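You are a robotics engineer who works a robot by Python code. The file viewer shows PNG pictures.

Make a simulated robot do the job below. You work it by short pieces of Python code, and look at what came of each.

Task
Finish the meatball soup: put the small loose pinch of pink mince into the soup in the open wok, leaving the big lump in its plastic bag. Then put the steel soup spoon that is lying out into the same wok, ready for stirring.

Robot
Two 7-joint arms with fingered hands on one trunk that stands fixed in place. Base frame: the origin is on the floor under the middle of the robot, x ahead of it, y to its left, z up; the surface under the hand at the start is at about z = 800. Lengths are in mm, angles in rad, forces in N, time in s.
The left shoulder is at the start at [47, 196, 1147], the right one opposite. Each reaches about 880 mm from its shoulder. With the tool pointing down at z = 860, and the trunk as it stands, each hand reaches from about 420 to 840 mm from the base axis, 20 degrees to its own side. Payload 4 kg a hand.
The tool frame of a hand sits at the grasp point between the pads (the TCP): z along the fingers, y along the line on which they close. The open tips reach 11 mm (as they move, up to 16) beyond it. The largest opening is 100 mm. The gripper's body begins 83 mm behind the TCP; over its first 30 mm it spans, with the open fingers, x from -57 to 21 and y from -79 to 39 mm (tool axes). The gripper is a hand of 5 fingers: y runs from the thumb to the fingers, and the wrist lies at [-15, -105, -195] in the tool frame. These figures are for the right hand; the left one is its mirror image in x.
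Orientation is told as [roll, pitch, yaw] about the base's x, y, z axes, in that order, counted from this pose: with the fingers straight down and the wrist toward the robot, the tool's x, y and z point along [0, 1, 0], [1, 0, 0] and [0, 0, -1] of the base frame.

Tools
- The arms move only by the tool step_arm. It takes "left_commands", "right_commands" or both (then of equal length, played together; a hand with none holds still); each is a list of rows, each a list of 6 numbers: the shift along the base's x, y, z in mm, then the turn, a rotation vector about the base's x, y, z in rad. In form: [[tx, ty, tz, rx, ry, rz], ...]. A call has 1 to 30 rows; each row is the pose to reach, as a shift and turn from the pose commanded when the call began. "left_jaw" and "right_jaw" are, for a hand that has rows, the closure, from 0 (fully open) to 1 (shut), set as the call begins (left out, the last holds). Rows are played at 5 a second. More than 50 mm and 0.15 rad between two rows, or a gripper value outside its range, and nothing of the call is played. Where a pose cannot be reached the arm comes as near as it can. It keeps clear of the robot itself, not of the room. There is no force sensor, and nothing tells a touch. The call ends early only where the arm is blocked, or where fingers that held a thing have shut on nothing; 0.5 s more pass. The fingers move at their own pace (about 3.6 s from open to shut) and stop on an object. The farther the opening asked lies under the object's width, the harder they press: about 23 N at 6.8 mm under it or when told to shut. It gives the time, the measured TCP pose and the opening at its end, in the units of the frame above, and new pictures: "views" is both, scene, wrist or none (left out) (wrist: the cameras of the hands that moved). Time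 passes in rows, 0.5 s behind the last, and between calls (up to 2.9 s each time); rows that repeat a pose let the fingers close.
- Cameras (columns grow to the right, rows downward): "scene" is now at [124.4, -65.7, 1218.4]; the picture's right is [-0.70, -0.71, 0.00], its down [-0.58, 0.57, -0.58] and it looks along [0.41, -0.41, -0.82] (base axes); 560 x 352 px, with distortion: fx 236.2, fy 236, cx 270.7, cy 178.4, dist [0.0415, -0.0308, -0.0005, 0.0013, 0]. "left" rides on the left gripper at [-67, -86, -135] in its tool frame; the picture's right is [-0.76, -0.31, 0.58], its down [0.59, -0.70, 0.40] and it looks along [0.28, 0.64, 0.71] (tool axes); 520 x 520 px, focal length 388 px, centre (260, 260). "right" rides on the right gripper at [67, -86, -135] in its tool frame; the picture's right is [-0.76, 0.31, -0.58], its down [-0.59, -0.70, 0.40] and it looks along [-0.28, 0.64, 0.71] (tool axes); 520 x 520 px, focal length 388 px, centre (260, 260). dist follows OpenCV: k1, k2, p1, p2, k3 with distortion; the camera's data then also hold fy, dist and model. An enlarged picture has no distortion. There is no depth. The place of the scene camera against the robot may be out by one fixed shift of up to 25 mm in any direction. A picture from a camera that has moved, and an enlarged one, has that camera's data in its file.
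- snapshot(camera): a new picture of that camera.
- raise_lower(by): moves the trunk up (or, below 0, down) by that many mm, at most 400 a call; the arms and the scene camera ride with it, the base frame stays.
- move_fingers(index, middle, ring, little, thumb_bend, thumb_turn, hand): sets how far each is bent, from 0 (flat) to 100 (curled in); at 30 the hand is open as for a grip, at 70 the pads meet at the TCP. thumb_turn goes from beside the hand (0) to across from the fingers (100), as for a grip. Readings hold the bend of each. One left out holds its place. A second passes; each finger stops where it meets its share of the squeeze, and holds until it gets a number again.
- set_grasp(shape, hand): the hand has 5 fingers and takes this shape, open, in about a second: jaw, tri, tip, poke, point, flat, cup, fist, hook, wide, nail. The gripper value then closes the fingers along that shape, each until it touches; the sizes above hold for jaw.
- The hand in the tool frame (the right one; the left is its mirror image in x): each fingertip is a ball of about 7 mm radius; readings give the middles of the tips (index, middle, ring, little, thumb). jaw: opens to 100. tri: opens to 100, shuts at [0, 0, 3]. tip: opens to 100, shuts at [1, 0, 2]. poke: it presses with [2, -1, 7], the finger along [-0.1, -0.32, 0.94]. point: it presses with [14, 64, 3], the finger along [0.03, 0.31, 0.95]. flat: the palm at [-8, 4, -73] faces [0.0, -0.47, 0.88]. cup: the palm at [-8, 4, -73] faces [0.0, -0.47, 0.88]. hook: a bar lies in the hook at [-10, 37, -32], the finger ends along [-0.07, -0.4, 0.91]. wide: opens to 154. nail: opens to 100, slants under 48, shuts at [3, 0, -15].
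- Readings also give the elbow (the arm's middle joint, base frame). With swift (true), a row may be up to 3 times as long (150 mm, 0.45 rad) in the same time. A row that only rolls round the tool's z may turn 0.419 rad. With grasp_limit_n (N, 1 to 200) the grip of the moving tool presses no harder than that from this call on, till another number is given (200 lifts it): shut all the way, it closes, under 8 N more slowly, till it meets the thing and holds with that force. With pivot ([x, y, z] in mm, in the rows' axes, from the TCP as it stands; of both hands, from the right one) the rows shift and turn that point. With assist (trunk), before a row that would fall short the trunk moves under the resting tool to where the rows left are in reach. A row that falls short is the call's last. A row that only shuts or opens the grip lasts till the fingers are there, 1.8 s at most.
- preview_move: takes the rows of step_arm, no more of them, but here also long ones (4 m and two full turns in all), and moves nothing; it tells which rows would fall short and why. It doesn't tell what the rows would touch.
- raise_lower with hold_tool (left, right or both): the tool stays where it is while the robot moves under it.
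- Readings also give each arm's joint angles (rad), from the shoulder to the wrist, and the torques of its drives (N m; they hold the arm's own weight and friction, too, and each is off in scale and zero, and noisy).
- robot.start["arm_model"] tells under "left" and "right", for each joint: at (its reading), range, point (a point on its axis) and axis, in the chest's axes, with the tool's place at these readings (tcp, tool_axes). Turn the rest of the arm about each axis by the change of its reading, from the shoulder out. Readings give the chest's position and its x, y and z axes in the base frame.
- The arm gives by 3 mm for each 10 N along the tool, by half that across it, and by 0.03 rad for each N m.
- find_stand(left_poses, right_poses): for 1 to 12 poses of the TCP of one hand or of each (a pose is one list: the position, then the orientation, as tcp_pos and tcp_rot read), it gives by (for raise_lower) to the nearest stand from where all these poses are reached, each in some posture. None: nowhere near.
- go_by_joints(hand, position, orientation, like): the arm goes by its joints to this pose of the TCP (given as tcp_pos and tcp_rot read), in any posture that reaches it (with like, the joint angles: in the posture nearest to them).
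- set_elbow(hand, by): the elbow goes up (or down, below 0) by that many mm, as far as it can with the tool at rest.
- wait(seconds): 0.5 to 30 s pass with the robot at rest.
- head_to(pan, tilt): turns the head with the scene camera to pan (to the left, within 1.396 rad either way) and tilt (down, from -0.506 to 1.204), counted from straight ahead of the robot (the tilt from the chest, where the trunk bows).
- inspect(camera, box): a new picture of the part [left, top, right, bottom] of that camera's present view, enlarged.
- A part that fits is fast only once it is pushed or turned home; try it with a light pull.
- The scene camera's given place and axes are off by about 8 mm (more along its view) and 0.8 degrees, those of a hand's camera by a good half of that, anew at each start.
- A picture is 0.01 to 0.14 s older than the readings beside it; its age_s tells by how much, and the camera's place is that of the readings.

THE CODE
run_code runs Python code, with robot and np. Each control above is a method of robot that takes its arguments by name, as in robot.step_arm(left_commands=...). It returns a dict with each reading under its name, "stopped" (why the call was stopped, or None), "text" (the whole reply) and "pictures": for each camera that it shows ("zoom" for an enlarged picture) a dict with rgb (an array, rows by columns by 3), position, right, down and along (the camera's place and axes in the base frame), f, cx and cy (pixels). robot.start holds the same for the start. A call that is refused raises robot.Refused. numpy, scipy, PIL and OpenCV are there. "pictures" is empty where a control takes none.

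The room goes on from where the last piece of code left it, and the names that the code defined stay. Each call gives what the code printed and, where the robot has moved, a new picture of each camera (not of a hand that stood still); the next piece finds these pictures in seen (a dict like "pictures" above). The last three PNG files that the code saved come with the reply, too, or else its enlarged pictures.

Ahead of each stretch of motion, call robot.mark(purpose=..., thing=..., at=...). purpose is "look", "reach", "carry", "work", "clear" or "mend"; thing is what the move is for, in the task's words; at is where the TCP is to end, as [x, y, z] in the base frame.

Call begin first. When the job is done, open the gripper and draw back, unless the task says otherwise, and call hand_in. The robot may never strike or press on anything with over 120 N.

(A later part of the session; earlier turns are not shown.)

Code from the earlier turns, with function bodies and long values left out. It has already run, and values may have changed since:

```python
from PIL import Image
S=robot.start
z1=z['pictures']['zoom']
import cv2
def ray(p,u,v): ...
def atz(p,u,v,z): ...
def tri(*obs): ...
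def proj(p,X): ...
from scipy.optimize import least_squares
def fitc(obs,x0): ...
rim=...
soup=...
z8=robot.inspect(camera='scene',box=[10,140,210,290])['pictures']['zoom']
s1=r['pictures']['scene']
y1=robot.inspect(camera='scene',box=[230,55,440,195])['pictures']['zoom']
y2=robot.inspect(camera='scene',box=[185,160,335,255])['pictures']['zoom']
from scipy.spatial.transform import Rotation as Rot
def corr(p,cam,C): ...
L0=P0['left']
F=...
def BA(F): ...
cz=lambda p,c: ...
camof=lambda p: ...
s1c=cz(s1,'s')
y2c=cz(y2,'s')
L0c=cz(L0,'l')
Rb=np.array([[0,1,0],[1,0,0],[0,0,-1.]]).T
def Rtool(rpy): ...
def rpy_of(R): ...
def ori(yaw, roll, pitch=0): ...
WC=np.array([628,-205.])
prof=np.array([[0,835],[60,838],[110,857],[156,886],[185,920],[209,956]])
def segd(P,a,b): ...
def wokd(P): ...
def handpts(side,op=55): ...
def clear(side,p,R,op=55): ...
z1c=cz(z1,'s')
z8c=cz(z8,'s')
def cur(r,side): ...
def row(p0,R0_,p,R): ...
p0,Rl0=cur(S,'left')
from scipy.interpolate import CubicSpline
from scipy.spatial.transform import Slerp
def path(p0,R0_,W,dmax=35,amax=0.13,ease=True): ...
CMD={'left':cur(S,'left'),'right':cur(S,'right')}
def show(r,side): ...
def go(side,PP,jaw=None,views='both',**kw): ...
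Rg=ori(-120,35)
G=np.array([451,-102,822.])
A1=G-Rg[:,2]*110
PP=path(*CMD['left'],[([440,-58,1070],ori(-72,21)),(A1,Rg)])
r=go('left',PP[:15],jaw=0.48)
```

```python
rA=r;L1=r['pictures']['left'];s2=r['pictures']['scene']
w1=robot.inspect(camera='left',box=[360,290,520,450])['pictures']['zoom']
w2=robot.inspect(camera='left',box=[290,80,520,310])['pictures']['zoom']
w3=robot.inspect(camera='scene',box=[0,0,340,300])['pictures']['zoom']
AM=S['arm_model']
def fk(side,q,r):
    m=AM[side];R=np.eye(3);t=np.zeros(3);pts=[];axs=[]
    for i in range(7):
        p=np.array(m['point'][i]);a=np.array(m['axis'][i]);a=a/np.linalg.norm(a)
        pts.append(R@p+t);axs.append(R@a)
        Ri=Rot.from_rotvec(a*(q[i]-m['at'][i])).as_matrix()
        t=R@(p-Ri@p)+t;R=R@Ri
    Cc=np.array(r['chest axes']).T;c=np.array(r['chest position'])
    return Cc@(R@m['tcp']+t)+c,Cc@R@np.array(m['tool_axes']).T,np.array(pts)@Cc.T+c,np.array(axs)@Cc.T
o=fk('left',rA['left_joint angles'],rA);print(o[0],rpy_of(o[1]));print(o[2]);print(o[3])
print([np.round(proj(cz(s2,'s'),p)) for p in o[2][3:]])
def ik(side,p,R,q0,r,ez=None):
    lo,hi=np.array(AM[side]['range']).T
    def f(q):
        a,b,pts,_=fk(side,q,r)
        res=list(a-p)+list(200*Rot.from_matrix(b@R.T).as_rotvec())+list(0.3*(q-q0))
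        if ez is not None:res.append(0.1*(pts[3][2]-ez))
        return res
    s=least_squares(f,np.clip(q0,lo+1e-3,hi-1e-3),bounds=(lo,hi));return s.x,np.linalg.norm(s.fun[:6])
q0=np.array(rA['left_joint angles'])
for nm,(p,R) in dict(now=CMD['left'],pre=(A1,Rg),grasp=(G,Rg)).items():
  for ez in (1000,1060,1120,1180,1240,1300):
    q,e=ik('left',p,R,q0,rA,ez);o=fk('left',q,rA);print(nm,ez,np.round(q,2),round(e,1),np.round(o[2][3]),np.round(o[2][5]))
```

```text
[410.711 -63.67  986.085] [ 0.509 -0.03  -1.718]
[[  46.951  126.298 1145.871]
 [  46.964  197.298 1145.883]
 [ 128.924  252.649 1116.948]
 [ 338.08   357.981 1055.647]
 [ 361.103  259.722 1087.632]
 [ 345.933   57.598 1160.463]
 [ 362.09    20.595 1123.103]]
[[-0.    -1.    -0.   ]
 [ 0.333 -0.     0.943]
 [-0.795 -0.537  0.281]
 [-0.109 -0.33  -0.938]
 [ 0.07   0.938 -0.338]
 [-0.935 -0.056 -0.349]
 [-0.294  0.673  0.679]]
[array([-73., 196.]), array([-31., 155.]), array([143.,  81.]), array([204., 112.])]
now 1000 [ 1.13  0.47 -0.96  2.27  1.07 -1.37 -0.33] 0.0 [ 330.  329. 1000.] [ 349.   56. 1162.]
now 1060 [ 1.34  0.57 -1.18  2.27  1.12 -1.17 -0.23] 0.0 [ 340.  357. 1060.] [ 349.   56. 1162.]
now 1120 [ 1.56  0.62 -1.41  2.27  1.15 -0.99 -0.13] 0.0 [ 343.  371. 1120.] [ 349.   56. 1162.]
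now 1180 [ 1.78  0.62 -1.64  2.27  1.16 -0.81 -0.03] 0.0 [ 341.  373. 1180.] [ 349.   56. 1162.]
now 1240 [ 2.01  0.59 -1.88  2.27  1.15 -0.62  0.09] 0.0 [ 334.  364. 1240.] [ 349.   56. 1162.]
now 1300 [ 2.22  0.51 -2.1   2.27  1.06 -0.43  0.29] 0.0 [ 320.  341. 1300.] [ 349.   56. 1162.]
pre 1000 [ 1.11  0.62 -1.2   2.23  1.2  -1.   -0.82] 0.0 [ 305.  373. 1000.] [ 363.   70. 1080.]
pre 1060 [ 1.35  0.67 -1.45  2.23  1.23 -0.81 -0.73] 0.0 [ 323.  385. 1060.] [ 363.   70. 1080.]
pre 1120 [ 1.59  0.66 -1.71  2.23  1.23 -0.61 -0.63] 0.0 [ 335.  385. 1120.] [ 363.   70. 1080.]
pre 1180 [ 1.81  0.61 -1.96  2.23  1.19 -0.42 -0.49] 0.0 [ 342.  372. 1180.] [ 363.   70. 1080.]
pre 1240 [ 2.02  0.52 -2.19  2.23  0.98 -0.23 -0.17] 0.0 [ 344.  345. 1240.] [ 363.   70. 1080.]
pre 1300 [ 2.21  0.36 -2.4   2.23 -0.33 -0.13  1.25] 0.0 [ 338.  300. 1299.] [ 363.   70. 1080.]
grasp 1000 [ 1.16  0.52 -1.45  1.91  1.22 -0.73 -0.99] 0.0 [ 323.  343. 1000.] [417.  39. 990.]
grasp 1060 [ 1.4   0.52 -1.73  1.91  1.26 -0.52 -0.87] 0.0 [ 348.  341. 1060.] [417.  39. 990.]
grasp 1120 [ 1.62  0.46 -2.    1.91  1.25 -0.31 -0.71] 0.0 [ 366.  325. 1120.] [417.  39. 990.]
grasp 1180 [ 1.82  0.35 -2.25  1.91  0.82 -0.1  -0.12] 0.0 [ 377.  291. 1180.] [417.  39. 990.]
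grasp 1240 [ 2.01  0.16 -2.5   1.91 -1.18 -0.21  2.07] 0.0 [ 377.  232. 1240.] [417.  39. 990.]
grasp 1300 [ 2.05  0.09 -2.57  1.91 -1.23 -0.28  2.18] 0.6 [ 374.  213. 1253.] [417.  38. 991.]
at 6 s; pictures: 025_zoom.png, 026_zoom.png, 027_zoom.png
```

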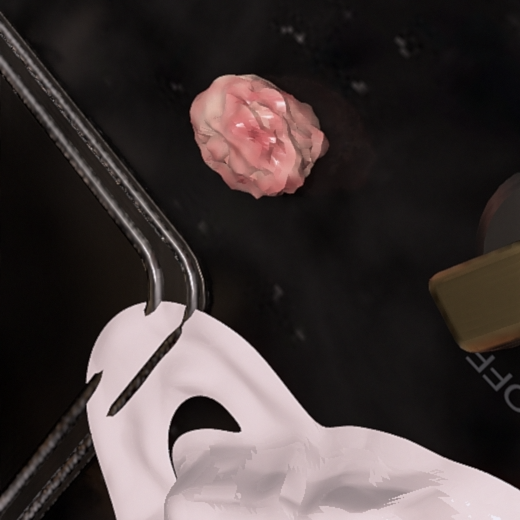

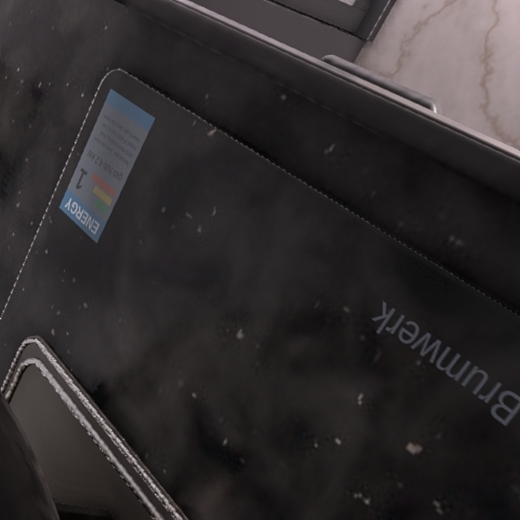

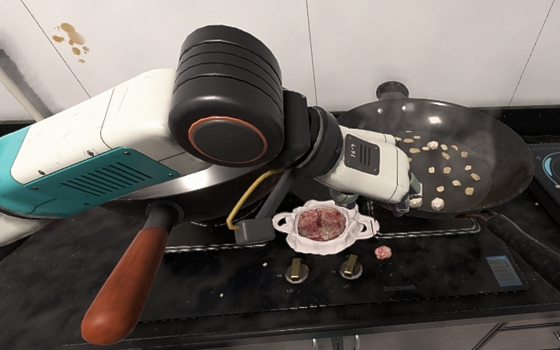

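```python
def crop(p,box,s,name,gamma=0.6):
    im=Image.fromarray((255*(np.asarray(p['rgb'])/255.)**gamma).astype('uint8')).crop(box);im=im.resize((im.width*s,im.height*s),Image.BICUBIC);im.save(name)
crop(s1,(0,40,250,310),4,'a.png')
crop(L0,(40,280,380,520),3,'b.png')
F['pinch'].append(('l',w1,258,135))
F['wire']=[('s',z1,190,162),('s',y2,371,148),('l',w1,183,326)]
F['wire2']=[('s',z1,154,119),('s',y2,361,101),('l',w1,110,414)]
F['energy'].append(('l',w2,97,243));F['energy2'].append(('l',w2,155,118));F['energy3'].append(('l',w2,112,89))
F['B']=[('s',z1,320,304),('s',y2,409,325),('l',w2,507,408)]
F['spot']=[('s',z1,317,251),('s',y2,457,254),('l',w2,413,449)]
C,X=BA(F)
```

```text
cost 63.61115105889518 max 21.86980675582141
{'s': array([ 0.741,  0.302, -2.129,  0.003,  0.002, -0.016]), 'l': array([-3.007,  3.357,  1.064, -0.001, -0.004,  0.003]), 'r': array([-1.511,  2.296, -0.243, -0.004, -0.004, -0.007]), 'shift': array([-10.52 ,  -4.801,   1.386])}
centre [ 609.5 -624.8  844.1] [3.8 5.5 5.2]
sp_end [ 575.  -513.8  845.6] [3.  4.4 4.9]
sp_neck [ 578.7 -644.6  856.7] [3.7 5.7 5.2]
display [ 452.5 -626.7  845.2] [3.2 5.3 5.2]
plus [ 429.1 -681.3  844.2] [3.4 5.9 5.4]
230 [ 434.6 -527.4  844.7] [2.6 4.3 4.9]
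rivet1 [ 808.  -135.8  927.2] [3.4 2.4 4.3]
rivet2 [ 819.2 -201.6  927.3] [3.4 2.8 4.2]
ballA [ 723.7 -153.4  877.4] [2.8 2.4 4.5]
ballB [ 688.3 -110.   876.1] [2.6 2.1 4.5]
ballC [628.  -98.9 874.6] [2.2 2.  4.4]
ballD [ 717.3 -260.   876.6] [3.  2.9 4.5]
g1 [ 738.4 -201.6  879.2] [2.8 2.6 4.4]
g2 [ 753.  -227.4  879.1] [2.9 2.8 4.4]
g3 [ 582.5 -314.7  878.6] [2.2 3.  4.3]
g4 [562.5 -90.7 878.6] [1.8 1.9 4.4]
g5 [ 615.9 -311.3  878.4] [2.3 3.  4.4]
g6 [ 748.2 -175.1  878.5] [2.9 2.5 4.4]
g7 [ 589.6 -105.9  877.9] [1.9 2.  4.4]
baghole [548.6 108.5 806.7] [2.  1.6 5. ]
pinch [447.5 -96.1 810.3] [2.3 2.1 5.4]
hend [ 250.  -269.1  983. ] [2.4 4.1 4.8]
energy [ 427.1 -298.5  802.2] [2.  3.4 5.1]
energy2 [ 362.8 -296.8  804. ] [1.9 3.7 5.2]
energy3 [ 363.1 -339.5  802.9] [1.9 3.7 5. ]
wire [504.3 -85.8 799.6] [3.2 2.1 5.9]
wire2 [537.5 -83.7 805.4] [3.4 2.  5.9]
B [375.4 -89.9 803.1] [1.8 2.1 5.3]
spot [ 403.1 -105.3  802.4] [1.9 2.2 5.3]
at 6 s; pictures: a.png, b.png
```

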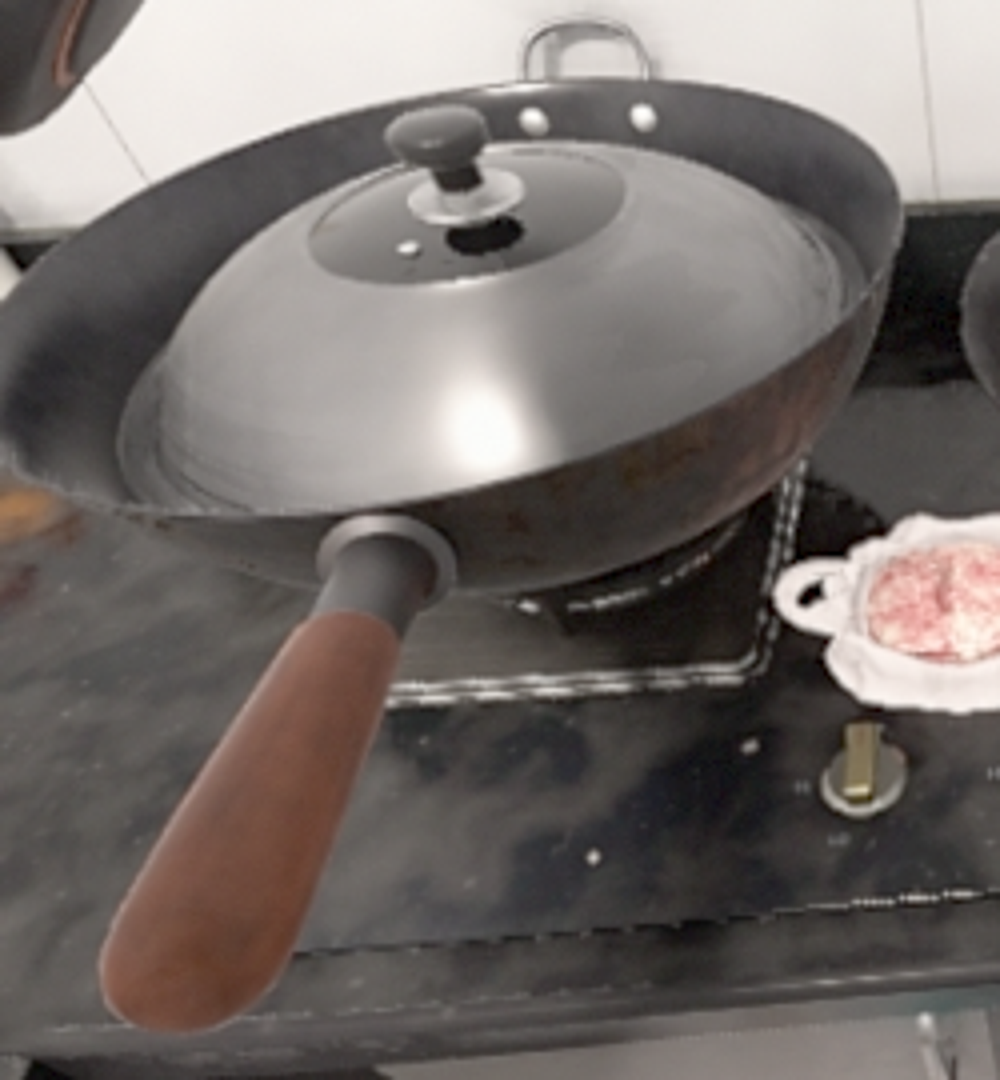

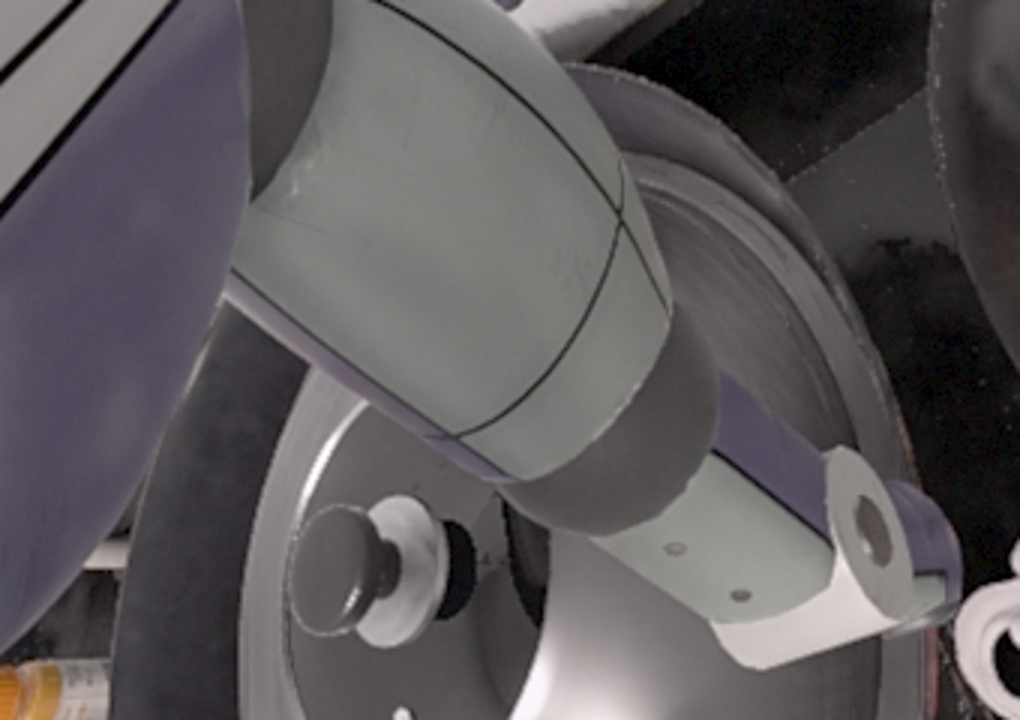

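```python
del F['wire']
import io,contextlib
C,X=BA(F)
s1c=cz(s1,'s');y2c=cz(y2,'s');L0c=cz(L0,'l');z1c=cz(z1,'s');w1c=cz(w1,'l')
a_=lambda u,v:(s1c,u/4-0.5,v/4+40-0.5)
b_=lambda u,v:(L0c,u/3+40-0.5,v/3+280-0.5)
LW=fitc([a_(903,210),a_(780,100),a_(600,79),a_(400,100),a_(150,183),a_(10,295),a_(100,503),a_(300,512),a_(520,478),a_(700,410),a_(850,320),b_(600,66),b_(750,145),b_(850,300),b_(915,465),b_(928,700),b_(110,680),b_(150,470),b_(215,320)],[630,230,960,200]);print(LW)
for z in (970,990,1010,1030): print('lhandle',z,atz(*a_(385,570),z),atz(*a_(355,630),z),atz(*a_(190,960),z),np.linalg.norm(atz(*a_(105,950),z)-atz(*a_(285,970),z)))
rim2=[(cz(p,camof(p)),u,v) for p,u,v in rim+[(y1,45,160),(y1,230,56),(y1,517,205),(y1,400,88),(y1,300,312),(y1,100,243)]]
print(fitc(rim2,[650,-200,930,200]))
print(fitc([(cz(p,camof(p)),u,v) for p,u,v in soup+[(y1,105,200),(y1,421,240),(y1,235,130)]],[650,-200,880,140]))
print('knob top far',tri((z1c,144,268),(y2c,304,215),(w1c,448,315)))
print('knob top near',tri((z1c,153,336),(y2c,287,271)))
# outline of pinch
def mask(p):
    a=np.asarray(p['rgb']).astype(int);return ((a[...,0]>95)&(a[...,0]-a[...,2]>12)).astype('uint8')
def blob(p,uv):
    m=cv2.morphologyEx(mask(p),cv2.MORPH_CLOSE,np.ones((7,7)));n,l=cv2.connectedComponents(m);b=(l==l[uv[1],uv[0]]).astype('uint8')
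    c=max(cv2.findContours(b,cv2.RETR_EXTERNAL,cv2.CHAIN_APPROX_NONE)[0],key=len);o=np.zeros_like(b);cv2.drawContours(o,[c],-1,1,-1);return o
def projN(p,P):
    d=P-p['position'];w=d@p['along'];return np.c_[p['cx']+p['f']*(d@p['right'])/w,p['cy']+p['f']*(d@p['down'])/w]
def hull(V,c):
    g=np.mgrid[-25:25.1:1,-25:25.1:1,-20:25.1:1].reshape(3,-1).T+c;k=np.ones(len(g),bool)
    for p,uv in V:
        b=blob(p,uv);u=np.round(projN(p,g)).astype(int);ok=(u[:,0]>=0)&(u[:,0]<b.shape[1])&(u[:,1]>=0)&(u[:,1]<b.shape[0])
        kk=np.zeros(len(g),bool);kk[ok]=b[u[ok,1],u[ok,0]]>0;k&=kk
    return g[k]
H=hull([(z1c,(252,200)),(y2c,(401,206)),(w1c,(258,135))],X['pinch']);print(H.min(0),H.max(0),H.mean(0))
for a in range(0,180,30):
    d=np.array([np.cos(np.radians(a)),np.sin(np.radians(a)),0]);print(a,np.ptp(H@d))
```

```text
cost 57.89790356121459 max 21.994278403090956
{'s': array([ 0.724,  0.249, -1.902,  0.003,  0.002, -0.016]), 'l': array([-2.681,  3.38 ,  0.829, -0.001, -0.003,  0.003]), 'r': array([-1.307,  2.938, -0.418, -0.005, -0.003, -0.008]), 'shift': array([-11.576,  -5.176,   1.163])}
centre [ 609.4 -625.8  843.2] [3.8 5.5 5.2]
sp_end [ 574.8 -514.7  844.8] [3.  4.5 4.9]
sp_neck [ 578.5 -645.7  855.9] [3.8 5.7 5.2]
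display [ 452.1 -627.8  844.4] [3.2 5.3 5.1]
plus [ 428.7 -682.4  843.4] [3.5 5.9 5.3]
230 [ 434.2 -528.3  844. ] [2.7 4.4 4.8]
rivet1 [ 808.1 -136.2  926.4] [3.4 2.5 4.3]
rivet2 [ 819.3 -202.2  926.5] [3.5 2.9 4.3]
ballA [ 723.7 -153.9  876.5] [2.9 2.5 4.5]
ballB [ 688.2 -110.4  875.2] [2.6 2.2 4.5]
ballC [627.9 -99.2 873.7] [2.2 2.1 4.5]
ballD [ 717.3 -260.6  875.7] [3.  3.  4.5]
g1 [ 738.4 -202.1  878.4] [2.9 2.8 4.4]
g2 [ 753.  -227.9  878.3] [3.  2.9 4.4]
g3 [ 582.3 -315.3  877.8] [2.2 3.1 4.3]
g4 [562.3 -91.  877.7] [1.8 2.  4.4]
g5 [ 615.7 -311.9  877.6] [2.3 3.1 4.4]
g6 [ 748.2 -175.6  877.6] [3.  2.6 4.5]
g7 [ 589.4 -106.3  877. ] [2.  2.1 4.4]
baghole [548.5 108.5 805.5] [2.  1.6 5. ]
pinch [448.2 -96.8 808.2] [2.3 2.2 5.5]
hend [ 249.4 -269.9  982.2] [2.4 4.1 4.7]
energy [ 427.3 -299.7  800.6] [2.1 3.5 5.1]
energy2 [ 362.7 -298.   802.4] [2.  3.8 5.2]
energy3 [ 362.9 -340.7  801.5] [2.  3.7 5.1]
wire2 [538.7 -84.3 803.3] [3.5 2.1 6. ]
B [375.7 -90.5 800.9] [1.8 2.1 5.4]
spot [ 403.5 -106.   800.3] [1.9 2.3 5.3]
(array([642.082, 248.53 , 996.124, 214.871]), array([-1.9, -1.6, -0.8,  1.2,  3.7, -1.9,  0.9,  0.1,  1.2, -1.9,  1.2,
        2.3,  1.7, -1.7,  1.7, -0.8, -2. ,  0. , -1.4]))
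lhandle 970 [421.624 223.083 970.   ] [391.809 221.282 970.   ] [273.506 215.401 970.   ] 54.00446397176567
lhandle 990 [401.225 205.098 990.   ] [373.65  203.433 990.   ] [264.237 197.993 990.   ] 49.94632958971311
lhandle 1010 [ 380.826  187.114 1010.   ] [ 355.491  185.584 1010.   ] [ 254.968  180.586 1010.   ] 45.888195207660495
lhandle 1030 [ 360.426  169.129 1030.   ] [ 337.332  167.735 1030.   ] [ 245.698  163.179 1030.   ] 41.83006082560794
(array([ 626.404, -200.493,  945.971,  208.624]), array([-0.4, -0.8,  0.6,  2.1,  0.3, -2.8, -0.3,  0.8,  5.3,  2.3, -0.1,
       -2.6, -1.7,  1.4,  0.6, -2. , -2. ,  0. , -0.1,  1.1,  4.9, -2.2,
       -2.2, -1. , -0.7,  0. ,  0.5,  1. , -2. ]))
(array([ 632.833, -202.777,  877.084,  155.212]), array([ 1.3, -0.6, -5.2,  0.1,  2.7,  1.6, -2. ,  1.6,  2.9, -1.9, -4.4,
        5.2,  1.9, -5. ,  0.5,  2.2, -0.9]))
knob top far (array([436.363, -38.211, 823.152]), [0.3, 0.4, 0.1])
knob top near (array([399.123, -25.704, 825.247]), [0.3, 0.3])
[ 423.188 -114.769  788.181] [473.188 -80.769 833.181] [448.611 -97.296 809.089]
0 50.0
30 36.83716857408422
60 29.84678751731761
90 34.0
120 51.57883832488642
150 58.301270189221896
at 6 s; pictures: none, as the robot has not moved
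```

```python
def resid():
    for n in F:
        e=[np.round(np.linalg.norm(proj(corr(p,c,C),X[n])-[u,v])/p['f']*1000,1) for c,p,u,v in F[n]]
        if max(e)>3:print(n,e)
resid()
WC=np.array([627,-201.]);prof=np.array([[0,826],[60,829],[110,847],[158,877],[187,911],[211,948]])
HOB=801.5
def lwd(P):
    q=np.c_[np.linalg.norm(P[:,:2]-[642,248],axis=1),P[:,2]]
    return np.minimum(np.minimum(segd(q,[216,997],[190,930]),segd(q,[0,1060],[180,960])),segd(P,[425,228,965],[255,188,1003])-25)
def clear(side,p,R,op=55):
    A=handpts(side,op);P=A[:,:3]@R.T+p;r=A[:,3]
    return dict(wok=(wokd(P)-r).min(),h=(segd(P,[430,-236,942],[235,-273,985])-r-20).min(),knob=(segd(P,[402,-27,815],[431,-37,815])-r-11).min(),top=(P[:,2]-r-HOB).min(),lw=(lwd(P)-r).min())
G=np.array([448,-97,812.])
for yaw in (-110,-120):
  R=ori(yaw,35);print(yaw,{k:round(v) for k,v in clear('left',G,R,50).items()})
  for ez in (1060,1100,1140,1180):
    q,e=ik('left',G,R,q0,rA,ez);o=fk('left',q,rA)[2]
    P=np.r_[np.linspace(o[1],o[3],12),np.linspace(o[3],o[4],5),np.linspace(o[4],o[5],12)]
    print(ez,np.round(q,2),np.round(o[3]),'axis clearance',round(lwd(P).min()))
```

```text
sp_neck [np.float64(3.4), np.float64(1.7), np.float64(1.0)]
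spot [np.float64(1.5), np.float64(43.1), np.float64(0.5)]
-110 {'wok': 13, 'h': 86, 'knob': 8, 'top': -3, 'lw': 64}
1060 [ 1.4   0.52 -1.79  1.98  0.84 -0.54 -0.36] [ 348.  341. 1060.] axis clearance 19
1100 [ 1.55  0.48 -1.96  1.98  0.73 -0.44 -0.14] [ 362.  329. 1100.] axis clearance 45
1140 [ 1.69  0.41 -2.13  1.98  0.52 -0.35  0.19] [ 372.  311. 1140.] axis clearance 68
1180 [ 1.82  0.32 -2.29  1.98  0.14 -0.29  0.68] [ 379.  284. 1180.] axis clearance 78
-120 {'wok': 17, 'h': 87, 'knob': 13, 'top': -3, 'lw': 41}
1060 [ 1.4   0.53 -1.76  1.91  1.25 -0.49 -0.86] [ 346.  344. 1060.] axis clearance 21
1100 [ 1.55  0.49 -1.95  1.91  1.23 -0.35 -0.75] [ 360.  334. 1100.] axis clearance 45
1140 [ 1.69  0.43 -2.12  1.91  1.13 -0.21 -0.54] [ 370.  316. 1140.] axis clearance 55
1180 [ 1.82  0.34 -2.29  1.91  0.44 -0.09  0.25] [ 377.  289. 1179.] axis clearance 63
at 6 s; pictures: none, as the robot has not moved
```

```python
F['spot']=[F['spot'][0],F['spot'][2]]
with contextlib.redirect_stdout(io.StringIO()): C,X=BA(F)
print(X['pinch'],X['spot'],X['B'],X['energy'],X['centre'])
Rg=ori(-110,35);G=np.array([448,-97,812.])
r=robot.set_elbow(hand='left',by=190);show(r,'left')
if r['left_elbow'][2]>1200:
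    A1=G-Rg[:,2]*75
    PP=path(*CMD['left'],[([401,-73,925],ori(-105,33)),(A1,Rg)],dmax=25)
    for p,R in PP: print(np.round(p),{k:round(v) for k,v in clear('left',p,R,53).items()})
    r=go('left',PP)
    L2=r['pictures']['left'];s3=r['pictures']['scene'];rB=r
```

```text
[448.717 -96.921 807.166] [ 403.437 -105.647  799.833] [375.886 -90.53  800.046] [ 427.519 -300.074  799.971] [ 609.389 -625.956  842.968]
stopped None t 7.6
tcp_pos [410.3, -65.4, 987.1]
tcp_rot [0.508, -0.03, -1.716]
width 52.8
bend [49.0, 50.0, 94.0, 96.0, 49.0, 100.0]
fingertips [[-9.3, 32.7, 3.7], [8.6, 33.2, 2.8], [24.1, -17.4, -41.3], [33.7, -15.9, -48.1], [-0.7, -34.9, 2.1]]
elbow [330.8, 362.6, 1247.6]
joint angles [2.044, 0.585, -1.918, 2.283, 1.114, -0.595, 0.138]
joint torques [7.22, 1.4, 9.51, 0.64, -0.04, 0.5, 0.37]
chest [27.5, 1.1, 1147.5]
[410. -66. 979.] {'wok': 36, 'h': 115, 'knob': 141, 'top': 165, 'lw': 108}
[406. -68. 962.] {'wok': 24, 'h': 108, 'knob': 125, 'top': 149, 'lw': 101}
[402. -71. 941.] {'wok': 11, 'h': 97, 'knob': 104, 'top': 127, 'lw': 95}
[401. -74. 919.] {'wok': 7, 'h': 88, 'knob': 83, 'top': 105, 'lw': 94}
[403. -78. 897.] {'wok': 6, 'h': 82, 'knob': 62, 'top': 83, 'lw': 95}
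[406. -81. 881.] {'wok': 12, 'h': 80, 'knob': 47, 'top': 66, 'lw': 90}
[408. -82. 873.] {'wok': 15, 'h': 80, 'knob': 39, 'top': 59, 'lw': 89}
stopped None t 9.6
tcp_pos [407.1, -83.5, 873.4]
tcp_rot [0.611, -0.004, -1.922]
width 52.8
bend [49.0, 50.0, 94.0, 96.0, 49.0, 100.0]
fingertips [[-9.3, 32.7, 3.7], [8.6, 33.2, 2.8], [24.1, -17.4, -41.3], [33.7, -15.9, -48.1], [-0.7, -34.9, 2.1]]
elbow [355.2, 345.4, 1159.0]
joint angles [1.742, 0.531, -2.012, 2.208, 0.679, -0.499, 0.068]
joint torques [8.19, 0.57, 9.22, 2.66, -0.18, 0.54, 0.48]
chest [27.3, 0.1, 1148.2]
at 10 s; pictures: scene, left
```

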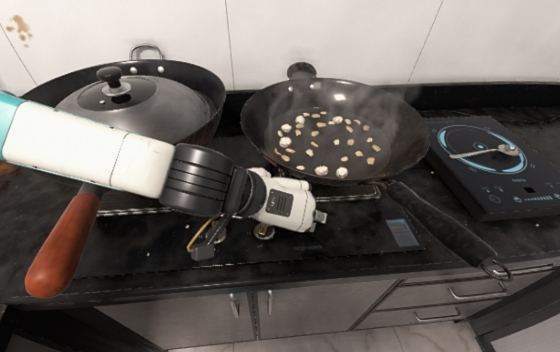

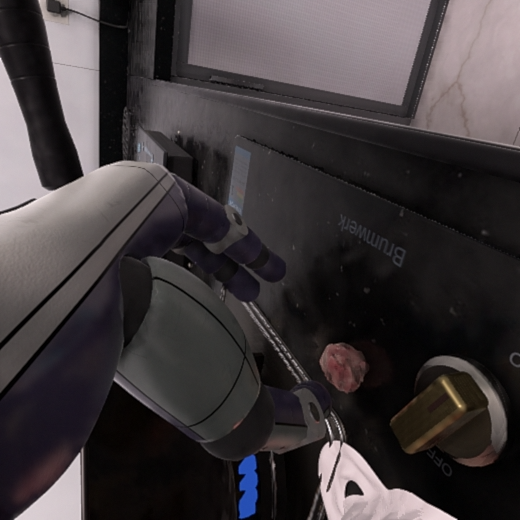

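```python
v1=robot.inspect(camera='left',box=[220,200,440,420])['pictures']['zoom']
v2=robot.inspect(camera='scene',box=[220,140,380,260])['pictures']['zoom']
from PIL import ImageDraw
def overlay(p,items,name,gamma=0.65,s=2):
    im=Image.fromarray((255*(np.asarray(p['rgb'])/255.)**gamma).astype('uint8'));im=im.resize((im.width*s,im.height*s),Image.BICUBIC);d=ImageDraw.Draw(im)
    for P,rad,col in items:
        u=(proj(p,P)+0.5)*s;rr=rad*p['f']/((np.array(P)-p['position'])@p['along'])*s
        d.ellipse([u[0]-rr,u[1]-rr,u[0]+rr,u[1]+rr],outline=col)
    im.save(name)
pB,RB=cur(rB,'left')
tips=np.array(rB['left_fingertips'])@RB.T+pB
overlay(cz(v1,'l'),[(t,7,'lime') for t in tips]+[(X['pinch'],13,'yellow'),(X['B'],1,'red'),(X['spot'],1,'red')],'a.png')
Image.fromarray(v2['rgb']).save('b.png')
```

```text
at 10 s; pictures: a.png, b.png
```

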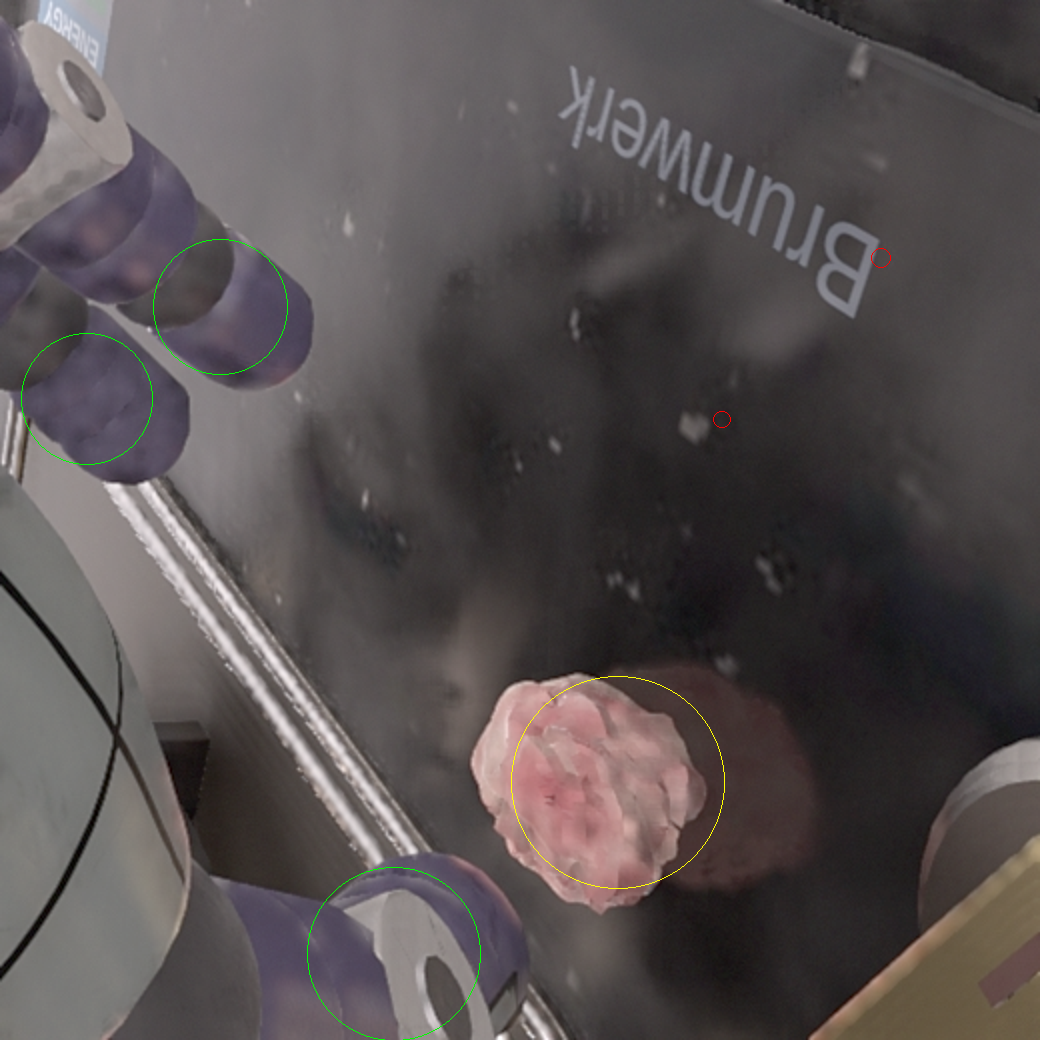

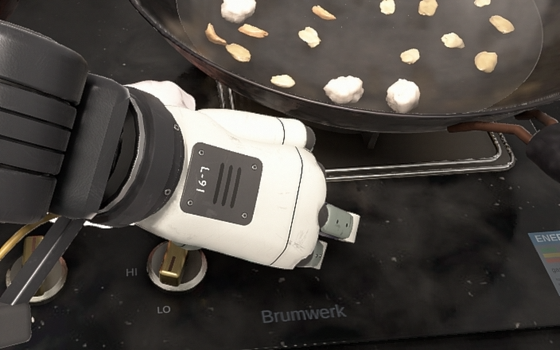

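```python
F['pinch'].append(('l',v1,293.5,394.5));F['spot'].append(('l',v1,346.5,213))
F['B']=[('s',z1,320,315.5),('s',y2,404,333),('l',w2,512,399)][:0]+F['B']+[('l',v1,424,134)]
FIX=[('l',v1,tips[0],123,160.5),('l',v1,tips[1],60.5,207.5),('l',v1,tips[4],217,469.5)]
def BA(F,FIX=[],pr=None):
    names=list(F)
    X0=np.array([tri(*[o[1:] for o in F[n]])[0] for n in names])
    def unpack(x): return {'s':x[:6],'l':x[6:12],'r':x[12:18],'shift':x[18:21]},x[21:].reshape(-1,3)
    sig=np.array([4,4,7,.008,.008,.008]+[2.5,2.5,4,.005,.005,.005]*2+[10,10,10])
    def f(x):
        C,X=unpack(x);res=list(x[:21]/sig)
        for n,Xi in zip(names,X):
            for cam,p,u,v in F[n]:
                q=corr(p,cam,C);d=np.linalg.norm(Xi-q['position']);res+=list((proj(q,Xi)-[u,v])/p['f']/np.hypot(0.0015,0.5/d))
        for cam,p,P,u,v in FIX: res+=list((proj(corr(p,cam,C),P)-[u,v])/p['f']/0.01)
        return res
    r=least_squares(f,np.r_[np.zeros(21),X0.ravel()],x_scale=np.r_[sig,np.ones(X0.size)*3],loss='soft_l1')
    C,X=unpack(r.x)
    cov=np.linalg.inv(r.jac.T@r.jac);sd=np.sqrt(np.diag(cov))[21:].reshape(-1,3)
    print('cost',r.cost,'max',np.abs(r.fun).max());print(C)
    for n,a,b in zip(names,X,sd):
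        if pr is None or n in pr:print(n,np.round(a,1),np.round(b,1))
    return C,dict(zip(names,X))
C,X=BA(F,FIX,['pinch','spot','B','energy','energy2','centre','sp_end','sp_neck','g1','display']);resid()
print('hand only',tri((cz(w1,'l'),258,135),(cz(v1,'l'),293.5,394.5)),tri((cz(w2,'l'),413,449),(cz(v1,'l'),346.5,213)))
print('mirror',tri((cz(v1,'l'),351,388),(cz(w1,'l'),305,135)))
def mask(p):
    a=np.asarray(p['rgb']).astype(int);return ((a[...,0]>70)&(a[...,0]-a[...,2]>12)).astype('uint8')
H=hull([(cz(z1,'s'),(252,200)),(cz(y2,'s'),(401,206)),(cz(w1,'l'),(258,135)),(cz(v1,'l'),(293,394))],X['pinch']);print(H.min(0),H.max(0),H.mean(0))
Hc=(H-H.mean(0))@Rg;print(Hc.min(0),Hc.max(0))
```

```text
cost 19.86435878333025 max 2.038512576849854
{'s': array([ 1.429,  0.229, -2.988,  0.002,  0.002, -0.014]), 'l': array([-4.922,  1.926, -1.736, -0.003, -0.007,  0.007]), 'r': array([-2.166,  0.78 , -1.467, -0.002, -0.006, -0.004]), 'shift': array([-8.594, -1.748,  4.686])}
centre [ 607.1 -619.   849.5] [3.7 4.1 3.8]
sp_end [ 573.3 -509.1  850.9] [3.  3.1 3.5]
sp_neck [ 576.5 -638.7  862.1] [3.7 4.3 3.8]
display [ 451.2 -621.1  850.6] [3.1 4.  3.8]
g1 [ 736.7 -198.6  884.2] [2.7 1.7 2.9]
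pinch [444.3 -92.8 819.4] [1.2 1.3 1.9]
energy [ 425.5 -293.9  809.1] [1.9 2.3 2.8]
energy2 [ 362.1 -292.5  810.3] [1.7 2.9 3.1]
B [373.9 -86.7 811.6] [1.1 1.5 2. ]
spot [ 400.7 -101.6  811.3] [1.1 1.5 1.9]
sp_neck [np.float64(3.3), np.float64(1.9), np.float64(1.0)]
hand only (array([443.944, -92.425, 819.819]), [0.0, 0.0]) (array([ 400.632, -101.399,  811.65 ]), [0.1, 0.1])
mirror (array([444.962, -92.898, 802.121]), [0.2, 0.2])
[ 419.333 -110.811  799.376] [469.333 -76.811 844.376] [445.08  -93.714 819.236]
[-13.385 -15.372 -37.199] [13.142 15.469 32.302]
at 10 s; pictures: none, as the robot has not moved
```

```python
rim2=[(cz(p,camof(p)),u,v) for p,u,v in rim+[(y1,45,160),(y1,230,56),(y1,517,205),(y1,400,88),(y1,300,312),(y1,100,243)]]
RIM=fitc(rim2,[650,-200,930,200])[0];SOUP=fitc([(cz(p,camof(p)),u,v) for p,u,v in soup+[(y1,105,200),(y1,421,240),(y1,235,130)]],[650,-200,880,140])[0];print(RIM,SOUP)
kf=tri((cz(z1,'s'),144,268),(cz(y2,'s'),304,215),(cz(w1,'l'),448,315))[0];kn=atz(cz(y2,'s'),287,271,kf[2]);print(kf,kn)
WC=RIM[:2]+[1,0];prof=np.array([[0,832],[60,835],[110,853],[157,883],[186,917],[210,954]]);HOB=811
def handpts(side,op=55):
    pts=[];h=op/2+7
    for x in (9,-9): pts+=[(x,h,3.5,7),(x,h+8,-22,10),(x,h+10,-45,11),(x,h*0.5+20,-65,11)]
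    for x in (-28,-45): pts+=[(x,25,-38,11),(x,0,-30,10)]
    for x in (9,-11,-28,-46): pts+=[(x,28,-83,12),(x,12,-105,12),(x,-5,-125,12),(x,-40,-100,12)]
    pts+=[(0,-h,2.5,7),(0,-h-5,-25,12),(0,-h-5,-55,16),(0,-45,-90,22)]
    pts+=[(-15,-55,-130,42),(-15,-75,-155,42),(-15,-105,-195,50),(67,-86,-135,30)]
    A=np.array(pts,float)
    if side=='left':A[:,0]*=-1
    return A
def clear(side,p,R,op=55):
    A=handpts(side,op);P=A[:,:3]@R.T+p;r=A[:,3]
    return dict(wok=(wokd(P)-r).min(),h=(segd(P,[430,-232,948],[235,-269,990])-r-20).min(),knob=(segd(P,kn+[3,0,-9],kf+[-3,0,-9])-r-10).min(),top=(P[:,2]-r-HOB).min(),lw=(lwd(P)-r).min(),cam=P[-1,2])
G=np.array([445,-93.3,825.])
for yaw,pit in ((-110,-5),(-114,-4)):
    R=ori(yaw,34,pit);print({k:round(v,1) for k,v in clear('left',G,R,47).items()})
    for ez in (1140,1180):
        q,e=ik('left',G,R,np.array(rB['left_joint angles']),rB,ez);o=fk('left',q,rB)[2]
        P=np.r_[np.linspace(o[1],o[3],12),np.linspace(o[3],o[4],5),np.linspace(o[4],o[5],12)]
        print(ez,np.round(q,2),np.round(o[3]),'axis clearance',round(lwd(P).min()))
Rg=ori(-114,34,-4)
if clear('left',G,Rg,47)['knob']>3:
    r=robot.set_elbow(hand='left',by=95);show(r,'left')
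    if r['left_elbow'][2]>1225:
        r=go('left',path(*CMD['left'],[(G,Rg)],dmax=15),jaw=0.54)
```

```text
[ 625.478 -196.998  951.377  207.462] [ 631.688 -199.118  882.935  154.396]
[432.148 -35.323 835.165] [397.722 -23.033 835.165]
{'wok': np.float64(9.7), 'h': np.float64(93.9), 'knob': np.float64(7.0), 'top': np.float64(1.8), 'lw': np.float64(50.0), 'cam': np.float64(891.7)}
1140 [ 1.69  0.47 -2.11  1.99  0.52 -0.26  0.2 ] [ 365.  329. 1140.] axis clearance 62
1180 [ 1.82  0.38 -2.28  1.99 -0.03 -0.22  0.86] [ 373.  303. 1180.] axis clearance 72
{'wok': np.float64(11.1), 'h': np.float64(93.5), 'knob': np.float64(9.0), 'top': np.float64(1.2), 'lw': np.float64(42.4), 'cam': np.float64(893.3)}
1140 [ 1.69  0.47 -2.1   1.97  0.81 -0.22 -0.14] [ 365.  329. 1140.] axis clearance 60
1180 [ 1.82  0.39 -2.27  1.97  0.12 -0.14  0.66] [ 372.  304. 1180.] axis clearance 68
stopped None t 11.1
tcp_pos [407.2, -83.1, 873.2]
tcp_rot [0.611, -0.004, -1.922]
width 52.8
bend [49.0, 50.0, 94.0, 96.0, 49.0, 100.0]
fingertips [[-9.3, 32.7, 3.7], [8.6, 33.2, 2.8], [24.1, -17.4, -41.3], [33.7, -15.9, -48.1], [-0.7, -34.9, 2.1]]
elbow [359.8, 291.8, 1248.9]
joint angles [2.04, 0.342, -2.337, 2.206, 0.089, -0.356, 0.873]
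joint torques [8.0, 1.46, 8.21, 1.27, -0.05, 0.14, 0.31]
chest [27.3, 0.3, 1148.5]
stopped None t 12.8
tcp_pos [443.2, -90.8, 824.7]
tcp_rot [0.593, -0.071, -1.994]
width 44.7
bend [52.0, 52.0, 94.0, 96.0, 53.0, 100.0]
fingertips [[-9.4, 29.7, 4.4], [9.1, 30.3, 4.3], [23.2, -16.9, -41.2], [33.7, -15.9, -48.1], [-0.6, -30.0, 3.3]]
elbow [370.5, 302.9, 1183.0]
joint angles [1.834, 0.382, -2.29, 1.972, -0.023, -0.14, 0.808]
joint torques [8.87, 0.9, 8.69, 2.02, 0.01, 0.13, 0.37]
chest [27.4, 0.0, 1148.5]
at 13 s; pictures: scene, left
```

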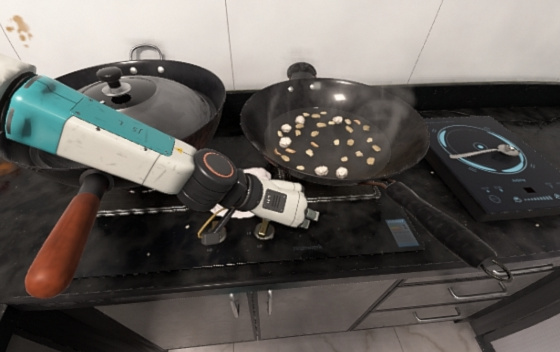

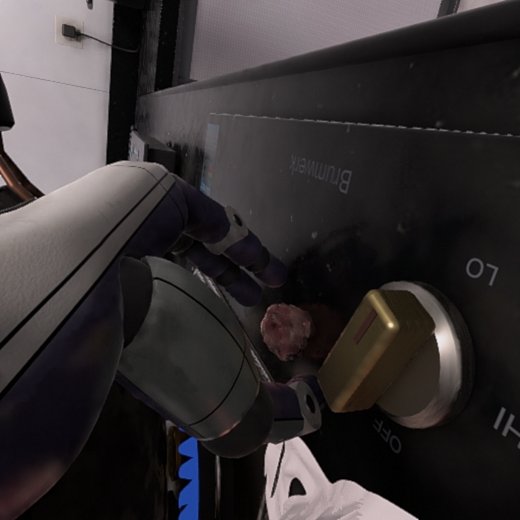

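```python
rC=r
v3=robot.inspect(camera='left',box=[190,230,400,440])['pictures']['zoom']
pC,RC=cur(rC,'left');tp=np.array(rC['left_fingertips'])@RC.T+pC;print(tp)
mir=tp*[1,1,-1]+[0,0,1622]
overlay(cz(v3,'l'),[(t,7,'lime') for t in tp[[0,1,4]]]+[(mir[0],7,'cyan'),(X['pinch'],13,'yellow'),(X['spot'],1,'red')],'a.png',gamma=0.55)
```

```text
[[ 425.909 -116.196  817.927]
 [ 439.904 -122.345  828.365]
 [ 448.045  -70.827  870.514]
 [ 452.396  -72.979  882.145]
 [ 456.628  -64.267  819.508]]
at 13 s; pictures: a.png
```

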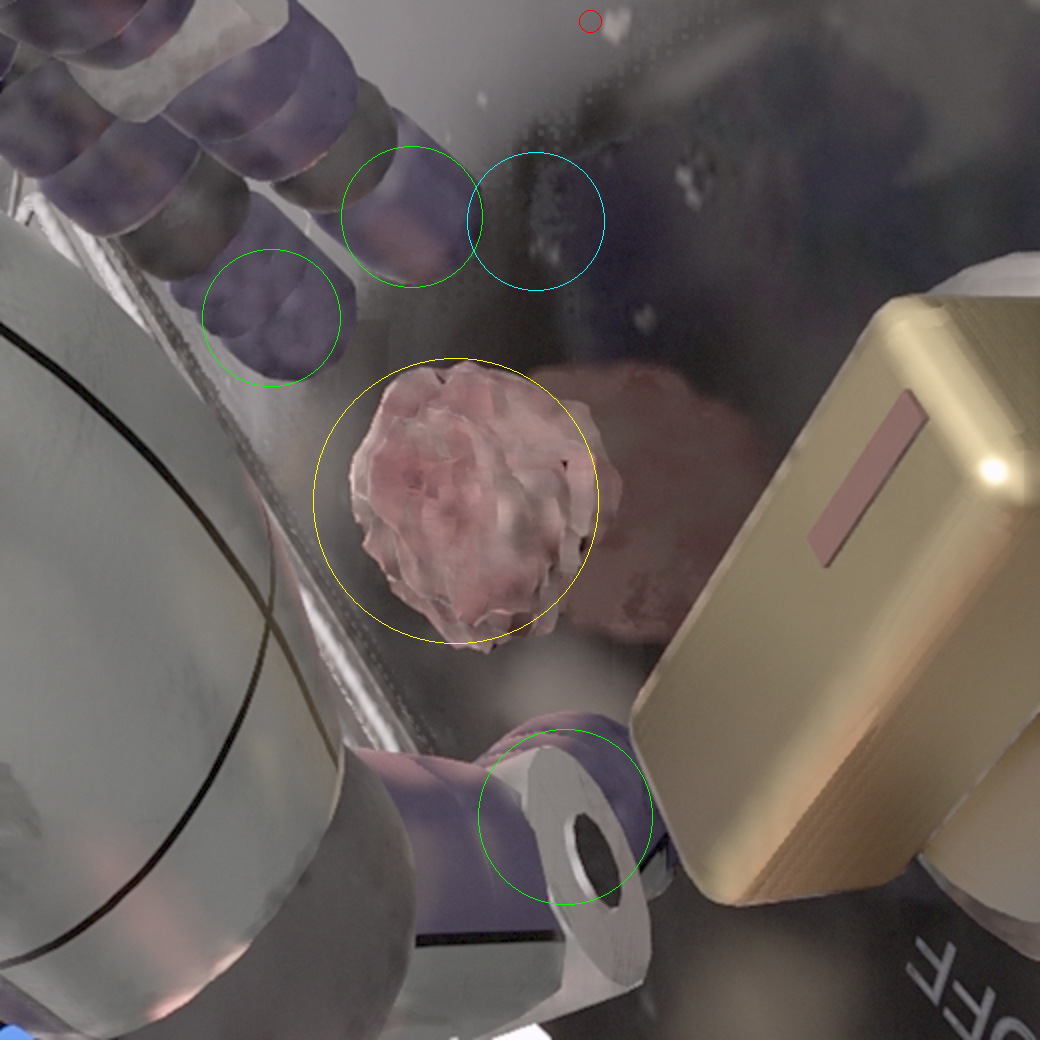

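```python
G2=G+[1.2,-1.0,-0.5]
r=go('left',[(G2,Rg)]*2,jaw=1.0,grasp_limit_n=5,views='wrist')
v4=robot.inspect(camera='left',box=[190,230,400,440])['pictures']['zoom']
overlay(cz(v4,'l'),[],'a.png',gamma=0.55)
```

```text
stopped None t 13.7
tcp_pos [444.7, -90.6, 823.6]
tcp_rot [0.592, -0.072, -1.991]
width 26.9
bend [60.0, 61.0, 94.0, 96.0, 58.0, 100.0]
fingertips [[-7.4, 19.5, 3.5], [8.9, 17.7, 3.7], [23.2, -16.9, -41.2], [33.7, -15.9, -48.1], [-0.3, -21.4, 3.2]]
elbow [370.5, 302.9, 1183.0]
joint angles [1.834, 0.382, -2.288, 1.967, -0.023, -0.138, 0.808]
joint torques [8.61, 1.61, 8.83, 2.25, -0.04, 0.11, 0.49]
chest [27.4, 0.1, 1148.5]
at 14 s; pictures: scene, left, a.png
```

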